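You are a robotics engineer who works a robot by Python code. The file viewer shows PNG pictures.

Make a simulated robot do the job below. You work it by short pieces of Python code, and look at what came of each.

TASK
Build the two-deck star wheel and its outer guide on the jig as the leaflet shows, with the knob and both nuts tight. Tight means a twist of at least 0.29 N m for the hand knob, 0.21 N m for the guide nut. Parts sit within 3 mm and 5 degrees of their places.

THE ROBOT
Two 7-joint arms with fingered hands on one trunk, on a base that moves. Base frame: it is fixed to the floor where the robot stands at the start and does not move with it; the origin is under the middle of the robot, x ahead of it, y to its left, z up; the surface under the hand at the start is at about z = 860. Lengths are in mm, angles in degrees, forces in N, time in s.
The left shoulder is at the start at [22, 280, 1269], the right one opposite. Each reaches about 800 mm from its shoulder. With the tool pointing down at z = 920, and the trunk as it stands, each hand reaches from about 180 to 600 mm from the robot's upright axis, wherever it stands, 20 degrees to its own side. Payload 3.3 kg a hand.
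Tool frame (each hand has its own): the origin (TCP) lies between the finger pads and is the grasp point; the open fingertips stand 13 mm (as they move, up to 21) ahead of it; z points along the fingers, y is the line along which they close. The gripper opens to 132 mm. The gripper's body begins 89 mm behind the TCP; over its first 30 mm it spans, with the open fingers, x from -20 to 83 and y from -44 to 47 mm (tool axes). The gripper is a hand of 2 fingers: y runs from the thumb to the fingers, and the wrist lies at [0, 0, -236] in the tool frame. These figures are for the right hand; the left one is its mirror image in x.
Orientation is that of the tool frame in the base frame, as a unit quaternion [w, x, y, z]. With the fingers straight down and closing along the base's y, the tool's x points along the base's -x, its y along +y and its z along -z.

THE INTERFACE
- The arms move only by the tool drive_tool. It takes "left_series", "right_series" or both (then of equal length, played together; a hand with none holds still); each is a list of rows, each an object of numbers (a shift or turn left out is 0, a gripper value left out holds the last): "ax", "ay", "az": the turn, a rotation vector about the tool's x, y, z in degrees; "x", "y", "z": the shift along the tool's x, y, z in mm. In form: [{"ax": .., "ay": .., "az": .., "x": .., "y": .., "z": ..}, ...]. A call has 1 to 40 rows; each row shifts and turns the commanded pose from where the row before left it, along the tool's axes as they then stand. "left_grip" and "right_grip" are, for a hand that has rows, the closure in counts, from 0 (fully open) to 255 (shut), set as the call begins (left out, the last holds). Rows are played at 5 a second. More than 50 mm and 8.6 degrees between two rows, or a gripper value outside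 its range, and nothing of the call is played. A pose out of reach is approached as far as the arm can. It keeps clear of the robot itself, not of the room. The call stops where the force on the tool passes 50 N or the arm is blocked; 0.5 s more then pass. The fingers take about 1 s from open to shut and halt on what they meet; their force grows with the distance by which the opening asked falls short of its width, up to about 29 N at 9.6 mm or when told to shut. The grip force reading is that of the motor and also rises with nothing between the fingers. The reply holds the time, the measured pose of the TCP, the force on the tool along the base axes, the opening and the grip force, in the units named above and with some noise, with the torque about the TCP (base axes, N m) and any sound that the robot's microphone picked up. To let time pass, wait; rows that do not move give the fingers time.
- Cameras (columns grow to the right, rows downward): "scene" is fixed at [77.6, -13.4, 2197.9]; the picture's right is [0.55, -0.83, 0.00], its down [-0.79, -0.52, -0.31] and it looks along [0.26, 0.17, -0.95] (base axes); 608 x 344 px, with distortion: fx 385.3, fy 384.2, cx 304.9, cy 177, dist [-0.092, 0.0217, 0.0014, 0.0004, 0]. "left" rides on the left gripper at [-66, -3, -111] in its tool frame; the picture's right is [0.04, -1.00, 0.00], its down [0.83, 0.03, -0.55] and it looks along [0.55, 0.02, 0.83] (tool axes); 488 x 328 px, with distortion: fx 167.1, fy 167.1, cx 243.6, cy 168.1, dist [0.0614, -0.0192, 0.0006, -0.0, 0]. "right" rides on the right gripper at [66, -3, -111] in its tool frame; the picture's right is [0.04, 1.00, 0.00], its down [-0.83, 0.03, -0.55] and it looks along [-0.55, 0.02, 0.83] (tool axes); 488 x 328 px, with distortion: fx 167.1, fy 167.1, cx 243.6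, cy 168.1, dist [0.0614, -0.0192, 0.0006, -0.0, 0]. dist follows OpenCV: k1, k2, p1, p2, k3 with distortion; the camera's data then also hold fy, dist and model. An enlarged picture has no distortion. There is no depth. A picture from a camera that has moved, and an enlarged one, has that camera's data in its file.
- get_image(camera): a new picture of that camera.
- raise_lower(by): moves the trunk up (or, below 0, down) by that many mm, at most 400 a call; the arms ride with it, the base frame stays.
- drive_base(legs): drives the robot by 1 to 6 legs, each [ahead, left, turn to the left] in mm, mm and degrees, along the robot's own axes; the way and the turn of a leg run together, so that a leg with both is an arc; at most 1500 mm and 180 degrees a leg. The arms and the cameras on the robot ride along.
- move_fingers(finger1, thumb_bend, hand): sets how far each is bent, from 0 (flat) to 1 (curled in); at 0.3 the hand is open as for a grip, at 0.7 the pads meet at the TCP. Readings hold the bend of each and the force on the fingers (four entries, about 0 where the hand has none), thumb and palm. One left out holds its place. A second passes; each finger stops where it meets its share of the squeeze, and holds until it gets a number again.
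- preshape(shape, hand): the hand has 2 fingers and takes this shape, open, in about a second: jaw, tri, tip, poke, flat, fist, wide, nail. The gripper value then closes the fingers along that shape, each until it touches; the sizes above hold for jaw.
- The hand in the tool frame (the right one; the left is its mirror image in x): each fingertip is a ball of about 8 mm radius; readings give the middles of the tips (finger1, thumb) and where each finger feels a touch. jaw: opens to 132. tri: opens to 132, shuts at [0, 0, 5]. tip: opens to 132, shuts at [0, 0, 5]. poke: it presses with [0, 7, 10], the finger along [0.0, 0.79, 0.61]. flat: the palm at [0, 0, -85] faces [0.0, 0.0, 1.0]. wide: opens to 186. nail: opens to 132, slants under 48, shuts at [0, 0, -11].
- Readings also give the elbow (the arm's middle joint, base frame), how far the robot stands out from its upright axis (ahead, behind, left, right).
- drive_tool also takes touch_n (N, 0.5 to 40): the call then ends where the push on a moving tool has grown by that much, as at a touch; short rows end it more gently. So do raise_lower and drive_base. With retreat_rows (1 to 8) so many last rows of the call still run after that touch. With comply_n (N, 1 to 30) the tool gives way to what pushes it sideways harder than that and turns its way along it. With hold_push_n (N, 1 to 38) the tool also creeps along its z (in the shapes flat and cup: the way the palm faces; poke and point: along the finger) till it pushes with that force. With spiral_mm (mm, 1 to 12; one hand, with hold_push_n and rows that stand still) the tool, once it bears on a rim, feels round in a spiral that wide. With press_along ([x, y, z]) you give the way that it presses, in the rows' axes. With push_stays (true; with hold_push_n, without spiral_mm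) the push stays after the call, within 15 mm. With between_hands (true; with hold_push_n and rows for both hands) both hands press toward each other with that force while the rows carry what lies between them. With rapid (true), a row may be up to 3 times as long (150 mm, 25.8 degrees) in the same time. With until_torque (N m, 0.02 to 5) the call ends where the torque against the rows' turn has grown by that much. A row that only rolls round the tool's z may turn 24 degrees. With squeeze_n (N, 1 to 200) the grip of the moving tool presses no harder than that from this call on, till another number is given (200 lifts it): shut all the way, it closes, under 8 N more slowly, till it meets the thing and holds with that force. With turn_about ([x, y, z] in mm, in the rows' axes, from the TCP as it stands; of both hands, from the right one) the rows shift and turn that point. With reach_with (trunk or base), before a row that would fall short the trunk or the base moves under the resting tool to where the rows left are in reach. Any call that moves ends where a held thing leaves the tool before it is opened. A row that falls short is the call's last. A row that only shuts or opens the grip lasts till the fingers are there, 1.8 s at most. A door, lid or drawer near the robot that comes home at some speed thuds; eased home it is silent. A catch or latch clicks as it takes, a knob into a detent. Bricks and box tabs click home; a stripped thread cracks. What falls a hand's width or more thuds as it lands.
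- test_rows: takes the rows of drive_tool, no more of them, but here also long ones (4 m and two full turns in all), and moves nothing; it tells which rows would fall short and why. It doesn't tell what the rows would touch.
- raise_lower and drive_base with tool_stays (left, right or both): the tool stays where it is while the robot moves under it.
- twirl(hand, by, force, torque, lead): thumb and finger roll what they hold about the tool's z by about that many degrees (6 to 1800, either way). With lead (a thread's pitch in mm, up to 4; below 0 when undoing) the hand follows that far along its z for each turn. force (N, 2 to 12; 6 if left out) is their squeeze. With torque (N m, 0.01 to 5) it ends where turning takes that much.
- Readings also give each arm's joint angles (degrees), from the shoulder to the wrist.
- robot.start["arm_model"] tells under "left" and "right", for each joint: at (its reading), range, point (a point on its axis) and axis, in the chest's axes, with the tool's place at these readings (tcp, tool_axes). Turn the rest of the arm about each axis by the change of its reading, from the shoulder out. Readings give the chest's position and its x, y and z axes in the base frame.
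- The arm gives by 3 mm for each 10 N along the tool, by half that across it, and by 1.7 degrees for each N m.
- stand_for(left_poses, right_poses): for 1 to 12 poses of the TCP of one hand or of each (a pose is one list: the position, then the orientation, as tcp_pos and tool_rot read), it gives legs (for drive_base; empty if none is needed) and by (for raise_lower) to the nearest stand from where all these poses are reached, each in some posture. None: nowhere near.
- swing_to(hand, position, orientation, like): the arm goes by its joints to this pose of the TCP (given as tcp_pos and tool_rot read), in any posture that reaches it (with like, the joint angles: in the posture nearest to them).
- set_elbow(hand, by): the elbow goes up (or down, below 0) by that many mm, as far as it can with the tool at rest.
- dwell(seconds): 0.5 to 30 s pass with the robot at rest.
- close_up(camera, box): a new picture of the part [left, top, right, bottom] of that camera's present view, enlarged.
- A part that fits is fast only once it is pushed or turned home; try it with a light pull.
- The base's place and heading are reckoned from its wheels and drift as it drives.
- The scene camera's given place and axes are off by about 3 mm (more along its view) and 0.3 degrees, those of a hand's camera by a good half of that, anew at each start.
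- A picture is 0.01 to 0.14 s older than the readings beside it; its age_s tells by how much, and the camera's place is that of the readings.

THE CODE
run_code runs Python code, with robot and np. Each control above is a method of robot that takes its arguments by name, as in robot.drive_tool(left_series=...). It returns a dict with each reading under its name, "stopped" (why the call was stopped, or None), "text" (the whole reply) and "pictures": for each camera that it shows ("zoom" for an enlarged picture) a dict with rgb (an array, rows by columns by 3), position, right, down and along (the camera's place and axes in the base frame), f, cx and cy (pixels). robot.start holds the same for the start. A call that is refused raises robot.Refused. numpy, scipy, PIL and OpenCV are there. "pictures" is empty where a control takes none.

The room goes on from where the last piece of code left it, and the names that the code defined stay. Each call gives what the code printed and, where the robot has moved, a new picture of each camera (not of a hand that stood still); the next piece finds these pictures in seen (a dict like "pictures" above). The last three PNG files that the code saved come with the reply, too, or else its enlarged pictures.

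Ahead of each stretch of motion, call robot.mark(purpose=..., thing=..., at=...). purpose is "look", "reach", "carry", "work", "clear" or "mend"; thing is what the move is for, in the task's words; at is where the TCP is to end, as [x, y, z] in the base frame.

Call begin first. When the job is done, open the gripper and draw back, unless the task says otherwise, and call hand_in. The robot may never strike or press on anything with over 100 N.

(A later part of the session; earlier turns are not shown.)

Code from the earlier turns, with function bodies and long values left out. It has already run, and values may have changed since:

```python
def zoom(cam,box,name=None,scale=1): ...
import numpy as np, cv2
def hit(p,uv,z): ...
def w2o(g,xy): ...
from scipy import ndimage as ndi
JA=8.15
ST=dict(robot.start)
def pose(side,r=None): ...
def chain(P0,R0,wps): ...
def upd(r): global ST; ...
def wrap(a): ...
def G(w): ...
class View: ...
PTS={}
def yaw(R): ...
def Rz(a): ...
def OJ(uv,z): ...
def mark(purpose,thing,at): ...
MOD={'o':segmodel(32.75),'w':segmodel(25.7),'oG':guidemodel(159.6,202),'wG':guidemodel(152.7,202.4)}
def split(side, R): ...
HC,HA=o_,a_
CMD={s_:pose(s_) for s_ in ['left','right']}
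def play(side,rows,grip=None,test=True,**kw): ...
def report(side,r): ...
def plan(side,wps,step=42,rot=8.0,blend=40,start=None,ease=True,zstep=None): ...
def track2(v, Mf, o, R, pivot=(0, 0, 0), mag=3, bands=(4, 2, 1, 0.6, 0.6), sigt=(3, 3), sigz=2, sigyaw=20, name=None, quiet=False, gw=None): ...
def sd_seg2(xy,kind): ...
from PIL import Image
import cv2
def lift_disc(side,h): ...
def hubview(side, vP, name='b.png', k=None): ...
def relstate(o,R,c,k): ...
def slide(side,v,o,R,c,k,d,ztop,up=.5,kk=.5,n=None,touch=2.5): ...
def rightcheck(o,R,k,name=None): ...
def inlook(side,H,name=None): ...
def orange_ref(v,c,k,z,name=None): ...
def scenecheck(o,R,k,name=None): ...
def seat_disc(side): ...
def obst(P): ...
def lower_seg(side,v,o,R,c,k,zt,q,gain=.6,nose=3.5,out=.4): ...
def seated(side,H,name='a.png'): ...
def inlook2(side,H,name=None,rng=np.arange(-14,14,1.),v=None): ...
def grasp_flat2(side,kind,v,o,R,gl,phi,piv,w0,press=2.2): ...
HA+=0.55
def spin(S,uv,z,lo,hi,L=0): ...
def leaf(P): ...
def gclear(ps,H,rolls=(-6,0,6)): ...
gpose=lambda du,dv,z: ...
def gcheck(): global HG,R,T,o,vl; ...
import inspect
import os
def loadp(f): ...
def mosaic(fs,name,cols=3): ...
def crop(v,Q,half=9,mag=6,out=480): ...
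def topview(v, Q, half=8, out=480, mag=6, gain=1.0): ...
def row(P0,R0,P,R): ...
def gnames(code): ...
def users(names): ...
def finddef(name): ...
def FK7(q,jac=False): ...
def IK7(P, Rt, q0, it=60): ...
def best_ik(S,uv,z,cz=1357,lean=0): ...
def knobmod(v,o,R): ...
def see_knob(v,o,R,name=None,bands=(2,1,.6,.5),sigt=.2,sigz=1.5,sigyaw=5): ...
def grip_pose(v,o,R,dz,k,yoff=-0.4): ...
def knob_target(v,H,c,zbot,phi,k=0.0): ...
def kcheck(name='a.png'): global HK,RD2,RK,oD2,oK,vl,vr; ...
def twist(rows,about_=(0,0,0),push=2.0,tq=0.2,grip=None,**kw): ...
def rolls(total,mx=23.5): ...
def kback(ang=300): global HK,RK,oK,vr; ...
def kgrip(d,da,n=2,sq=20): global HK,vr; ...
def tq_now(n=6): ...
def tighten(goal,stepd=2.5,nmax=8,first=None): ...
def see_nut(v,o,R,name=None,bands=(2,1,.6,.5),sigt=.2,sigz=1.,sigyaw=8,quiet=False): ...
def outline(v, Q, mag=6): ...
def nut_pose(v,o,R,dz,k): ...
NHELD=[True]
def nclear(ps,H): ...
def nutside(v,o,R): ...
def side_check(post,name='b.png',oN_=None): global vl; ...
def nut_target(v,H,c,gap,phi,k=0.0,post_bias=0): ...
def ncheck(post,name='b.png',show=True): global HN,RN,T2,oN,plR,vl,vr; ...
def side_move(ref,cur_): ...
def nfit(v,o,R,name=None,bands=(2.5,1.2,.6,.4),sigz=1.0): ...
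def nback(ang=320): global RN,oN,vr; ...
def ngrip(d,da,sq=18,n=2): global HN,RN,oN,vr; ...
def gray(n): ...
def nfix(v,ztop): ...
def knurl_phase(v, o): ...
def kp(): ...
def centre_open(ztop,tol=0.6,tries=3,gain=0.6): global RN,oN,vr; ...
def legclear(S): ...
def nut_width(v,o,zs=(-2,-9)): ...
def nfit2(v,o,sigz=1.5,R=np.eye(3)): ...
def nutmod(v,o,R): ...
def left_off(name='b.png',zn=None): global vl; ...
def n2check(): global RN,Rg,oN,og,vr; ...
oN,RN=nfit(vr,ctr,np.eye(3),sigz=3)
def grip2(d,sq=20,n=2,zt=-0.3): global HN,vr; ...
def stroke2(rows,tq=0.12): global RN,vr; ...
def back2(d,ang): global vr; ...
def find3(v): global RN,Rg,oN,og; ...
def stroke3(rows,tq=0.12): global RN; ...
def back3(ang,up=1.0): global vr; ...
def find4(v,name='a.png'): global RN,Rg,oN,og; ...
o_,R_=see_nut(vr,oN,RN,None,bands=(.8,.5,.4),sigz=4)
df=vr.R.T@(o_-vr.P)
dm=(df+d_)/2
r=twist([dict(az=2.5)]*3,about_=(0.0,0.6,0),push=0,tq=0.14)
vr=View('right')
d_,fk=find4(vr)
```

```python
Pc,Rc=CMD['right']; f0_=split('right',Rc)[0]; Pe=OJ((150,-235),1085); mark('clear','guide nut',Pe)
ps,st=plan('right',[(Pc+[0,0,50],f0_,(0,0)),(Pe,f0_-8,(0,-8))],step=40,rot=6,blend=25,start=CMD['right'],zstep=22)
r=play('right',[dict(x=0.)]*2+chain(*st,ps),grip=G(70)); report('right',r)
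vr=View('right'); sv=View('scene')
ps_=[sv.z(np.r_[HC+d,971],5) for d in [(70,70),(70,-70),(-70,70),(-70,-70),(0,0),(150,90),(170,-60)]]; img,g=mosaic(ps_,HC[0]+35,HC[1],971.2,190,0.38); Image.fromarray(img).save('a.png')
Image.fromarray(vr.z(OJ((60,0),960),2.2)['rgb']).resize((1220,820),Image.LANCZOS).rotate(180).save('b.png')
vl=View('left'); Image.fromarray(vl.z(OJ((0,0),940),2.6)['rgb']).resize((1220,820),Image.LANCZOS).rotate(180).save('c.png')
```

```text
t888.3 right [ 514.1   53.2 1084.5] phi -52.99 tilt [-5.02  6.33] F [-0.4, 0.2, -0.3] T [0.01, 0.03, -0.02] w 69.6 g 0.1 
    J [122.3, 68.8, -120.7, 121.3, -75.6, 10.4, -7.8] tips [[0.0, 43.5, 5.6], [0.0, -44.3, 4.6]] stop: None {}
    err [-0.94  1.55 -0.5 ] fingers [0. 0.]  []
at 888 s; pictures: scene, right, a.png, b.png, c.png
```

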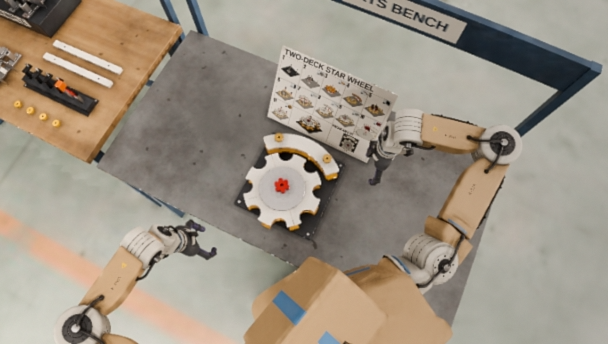

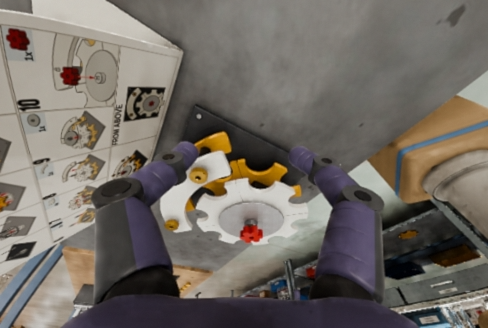

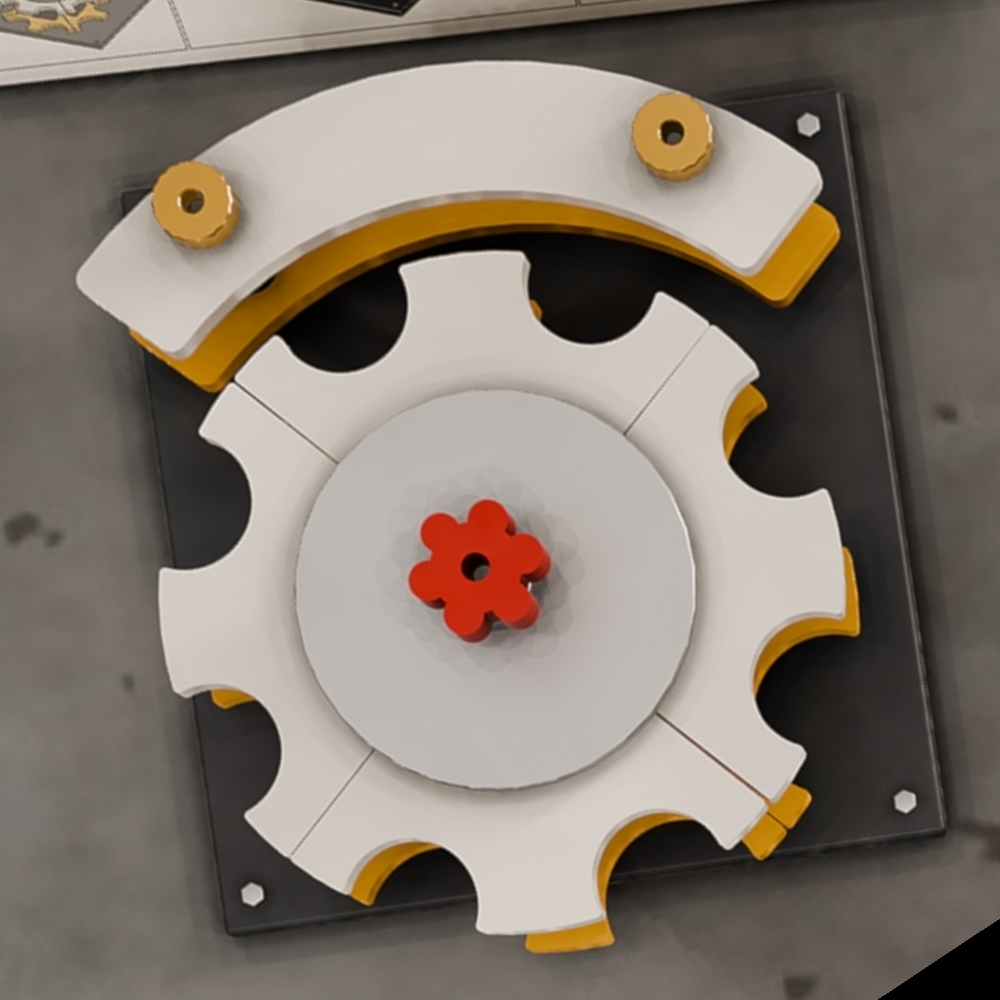

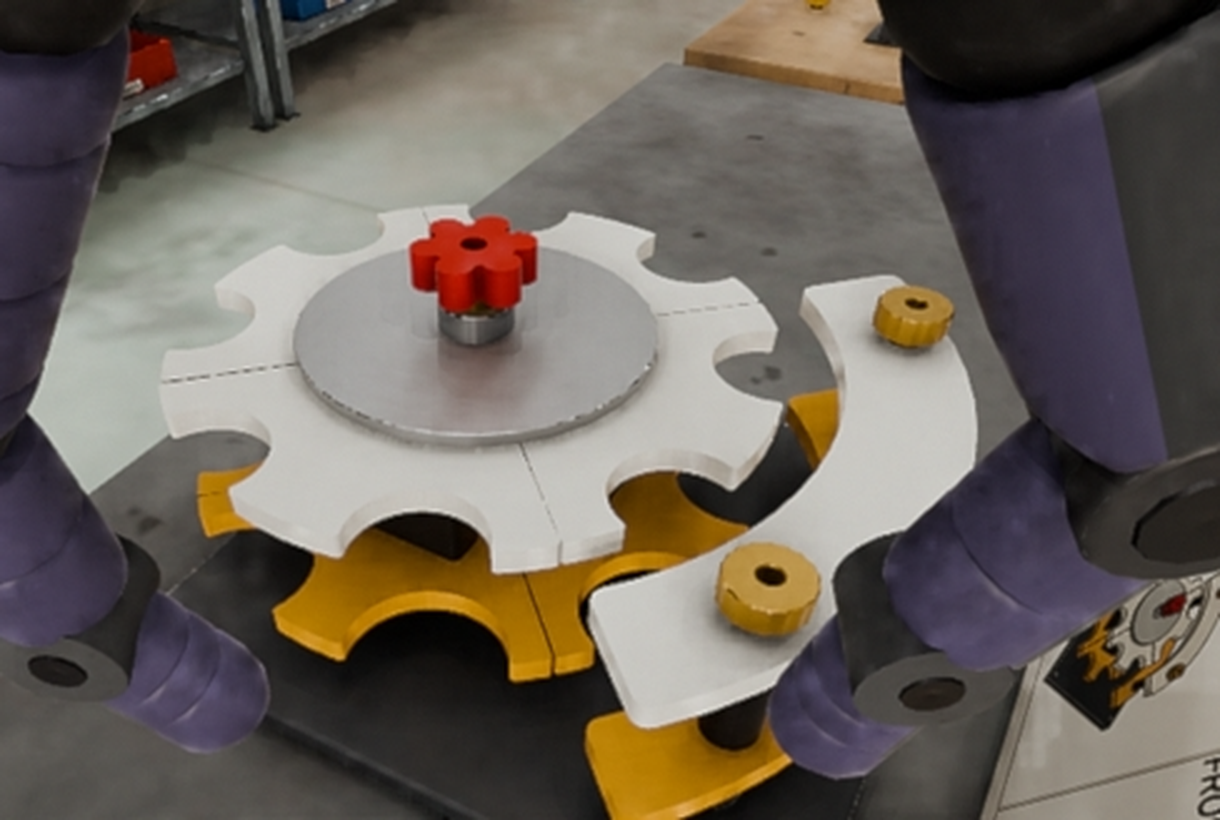

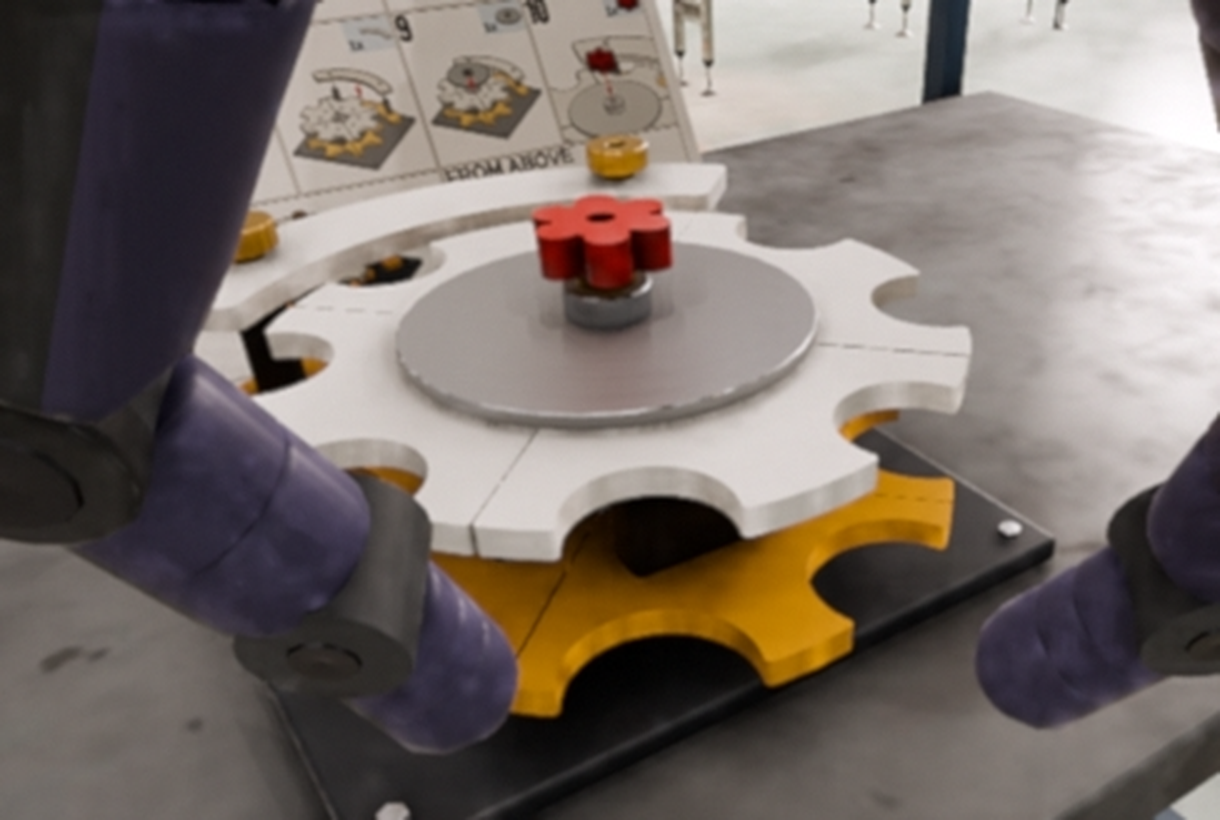

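```python
gI=img.astype(float).mean(2); angs=[]
for k in range(4):
    a=np.arange(-6,6,.05)+HA+45+90*k; rr_=np.linspace(84,126,40); P_=HC+rr_[None,:,None]*np.stack([np.cos(np.radians(a)),np.sin(np.radians(a))],1)[:,None]
    q=w2o(g,P_); pr=ndi.map_coordinates(gI,[q[...,1],q[...,0]],order=1).mean(1); angs.append(a[pr.argmin()]-45-90*k-JA)
print('seams against the jig, deg',np.round(angs,2))
Ql=hit(vr.p,np.array([[146,102.]]),885)[0]; p_=zoom('right',[112,72,182,132]); Image.fromarray(p_['rgb']).resize((980,int(980*p_['rgb'].shape[0]/p_['rgb'].shape[1])),Image.LANCZOS).rotate(-90,expand=True).save('a.png')
s0_=robot.start['pictures']['scene']['rgb']; s1_=robot.get_image(camera='scene')['pictures']['scene']['rgb']
Image.fromarray(np.vstack([s0_,s1_])).resize((1216,1376),Image.LANCZOS).save('b.png')
print(ST['left_gripper_width'],ST['right_gripper_width'],ST['left_force'],ST['right_force'])
```

```text
seams against the jig, deg [-1.52 -1.62 -1.02 -1.42]
55.8 69.6 [-0.6, -0.5, -0.7] [-0.4, 0.2, -0.3]
at 888 s; pictures: a.png, b.png
```

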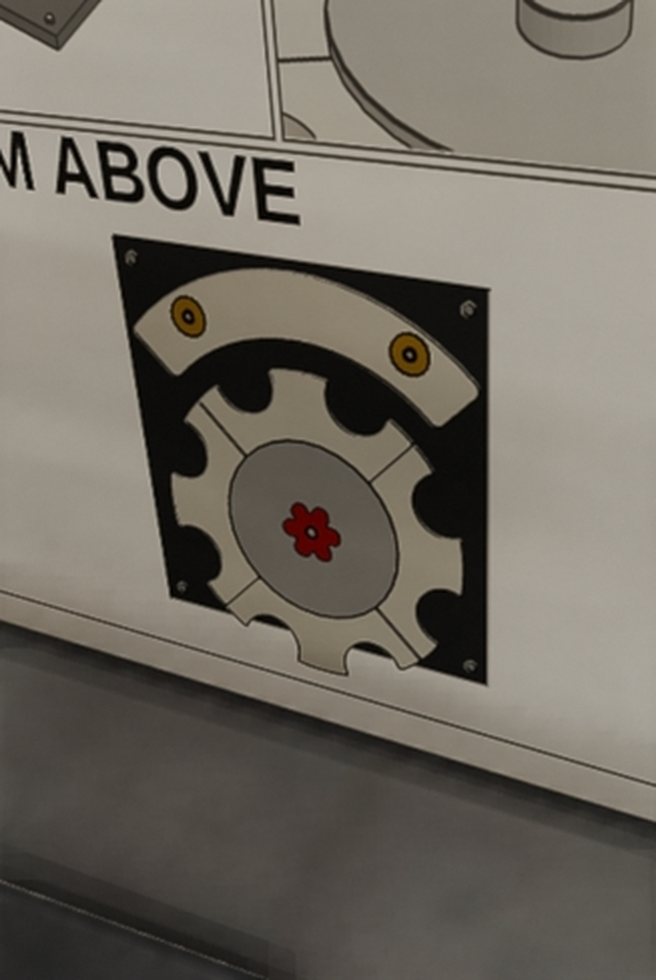

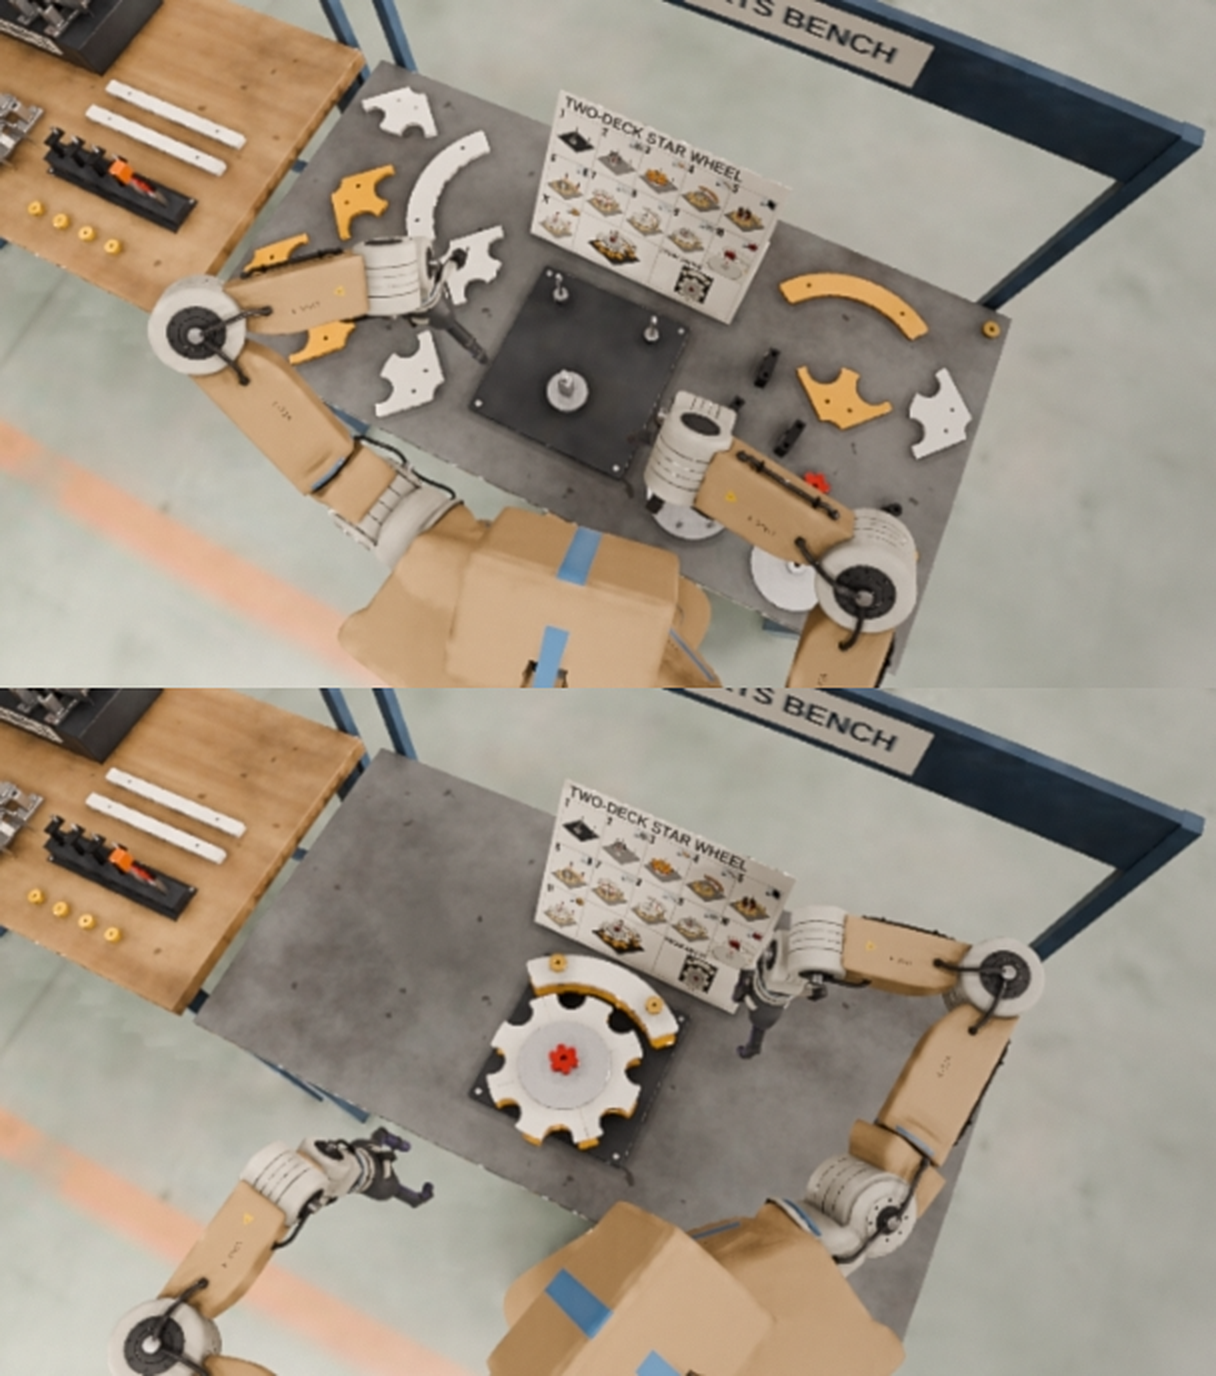

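```python
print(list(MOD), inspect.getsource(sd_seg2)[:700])
sv=View('scene'); 
# the jig in this same view
for n in('b1','b2','b3','b4'):
    q,rr,e=sv.circ(PTS[n],4.45,1,search=2); print(n,(q-PTS[n]).round(2),round(e,2))
Xw,Nw,Gw=MOD['w']; keep=(np.hypot(Xw[:,0],Xw[:,1])>84); print(keep.sum(),np.ptp(Xw,axis=0),Xw.mean(0))
Mw=(Xw[keep],Nw[keep],0*Gw[keep])
for k in range(4):
    o_,R_=track2(sv,lambda *a_:Mw,np.r_[HC,971.2],Rz(HA+90*k),pivot=(73,0,0),mag=5,sigt=(.05,.05),sigz=.05,sigyaw=5,bands=(2,1.2,.8,.6),quiet=True)
    d=o_+R_@[73,0,0]-(np.r_[HC,971.2]+Rz(JA+90*k)@[73,0,0]); print('white',k,'middle off by',d[:2].round(2),round(float(np.hypot(*d[:2])),2),'turn %.2f'%wrap(yaw(R_)-JA-90*k))
allp=sorted([f for f in os.listdir('pics') if f.endswith('scene.png')],key=lambda f:int(f.split('_')[0])); t0_=cv2.cvtColor(s0_,cv2.COLOR_RGB2GRAY)[46:64,282:330]; prev=None
for f in allp:
    im=cv2.cvtColor(np.array(Image.open('pics/'+f).convert('RGB')),cv2.COLOR_RGB2GRAY); res=cv2.matchTemplate(im[36:76,270:345],t0_,cv2.TM_CCOEFF_NORMED); _,mx,_,loc=cv2.minMaxLoc(res); s_=(loc[0]-12,loc[1]-10)
    if mx>.7 and s_!=prev: print(f,s_,round(mx,2)); prev=s_
```

```text
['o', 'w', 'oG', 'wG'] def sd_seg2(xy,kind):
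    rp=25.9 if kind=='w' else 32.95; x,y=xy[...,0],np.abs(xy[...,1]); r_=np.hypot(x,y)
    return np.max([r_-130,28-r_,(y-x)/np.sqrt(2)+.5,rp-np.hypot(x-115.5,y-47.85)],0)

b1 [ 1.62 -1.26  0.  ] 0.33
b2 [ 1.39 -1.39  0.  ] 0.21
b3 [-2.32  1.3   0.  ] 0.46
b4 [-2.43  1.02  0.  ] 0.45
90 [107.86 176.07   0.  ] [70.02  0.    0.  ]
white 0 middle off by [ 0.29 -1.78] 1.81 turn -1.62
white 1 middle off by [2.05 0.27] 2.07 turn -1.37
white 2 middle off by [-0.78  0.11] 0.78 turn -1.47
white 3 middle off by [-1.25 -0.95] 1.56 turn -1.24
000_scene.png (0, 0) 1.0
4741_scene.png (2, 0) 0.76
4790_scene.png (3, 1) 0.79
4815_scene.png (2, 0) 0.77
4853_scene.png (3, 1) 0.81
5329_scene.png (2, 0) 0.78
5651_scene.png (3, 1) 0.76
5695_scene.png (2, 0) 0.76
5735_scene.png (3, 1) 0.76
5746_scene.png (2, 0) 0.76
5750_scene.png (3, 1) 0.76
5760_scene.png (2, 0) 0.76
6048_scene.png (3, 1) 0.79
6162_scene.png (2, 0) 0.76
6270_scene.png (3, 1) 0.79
at 888 s; pictures: 6893_zoom.png, 6894_zoom.png, 6895_zoom.png
```

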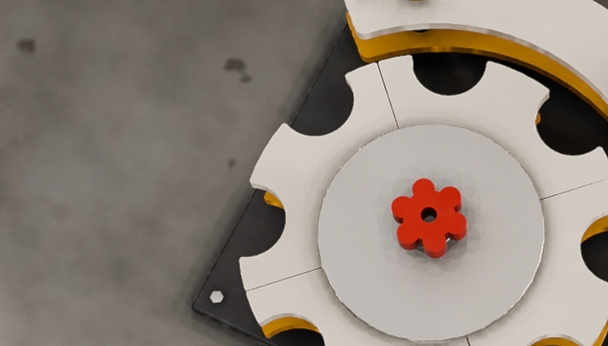

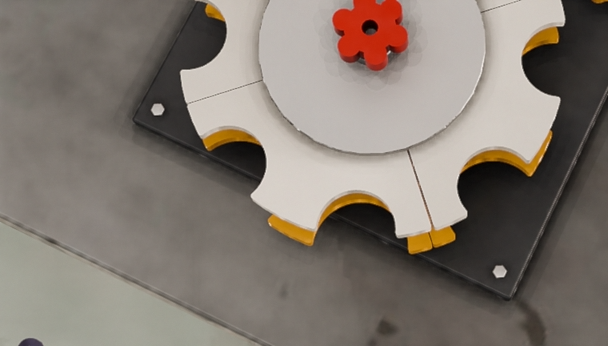

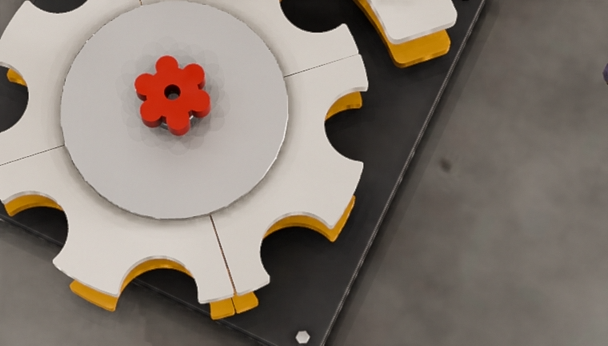

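```python
i_=allp.index('4741_scene.png'); fs_=allp[i_-3:i_+1]; print(fs_)
ims=[Image.open('pics/'+f).convert('RGB').crop((170,20,470,250)).resize((600,460),Image.LANCZOS) for f in fs_]
M_=Image.new('RGB',(1200,920))
for i,im in enumerate(ims): M_.paste(im,(600*(i%2),460*(i//2)))
M_.save('a.png')
for f in fs_:
    im=cv2.cvtColor(np.array(Image.open('pics/'+f).convert('RGB')),cv2.COLOR_RGB2GRAY); res=cv2.matchTemplate(im[36:76,270:345],t0_,cv2.TM_CCOEFF_NORMED); _,mx,_,loc=cv2.minMaxLoc(res); print(f,loc[0]-12,loc[1]-10,round(mx,2))
print(hit(sv.p,np.array([[280.,45.],[282.6,45.6]]),1028))
```

```text
['4684_scene.png', '4709_scene.png', '4730_scene.png', '4741_scene.png']
4684_scene.png 0 0 0.93
4709_scene.png 0 0 0.95
4730_scene.png 0 0 0.95
4741_scene.png 2 0 0.76
[[ 781.19  557.18 1028.  ]
 [ 784.23  547.69 1028.  ]]
at 888 s; pictures: a.png
```

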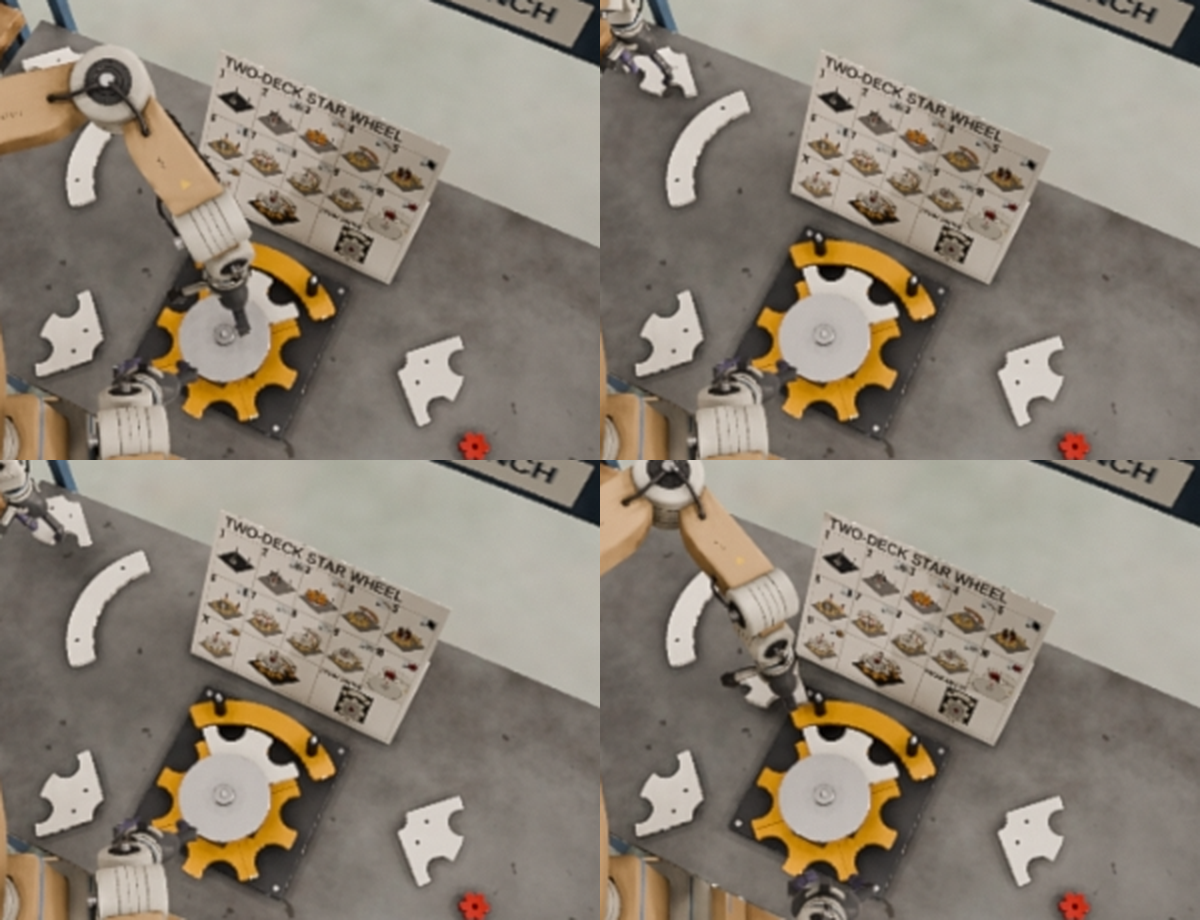

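Request:
hand_in()

```text
Handed in.
```

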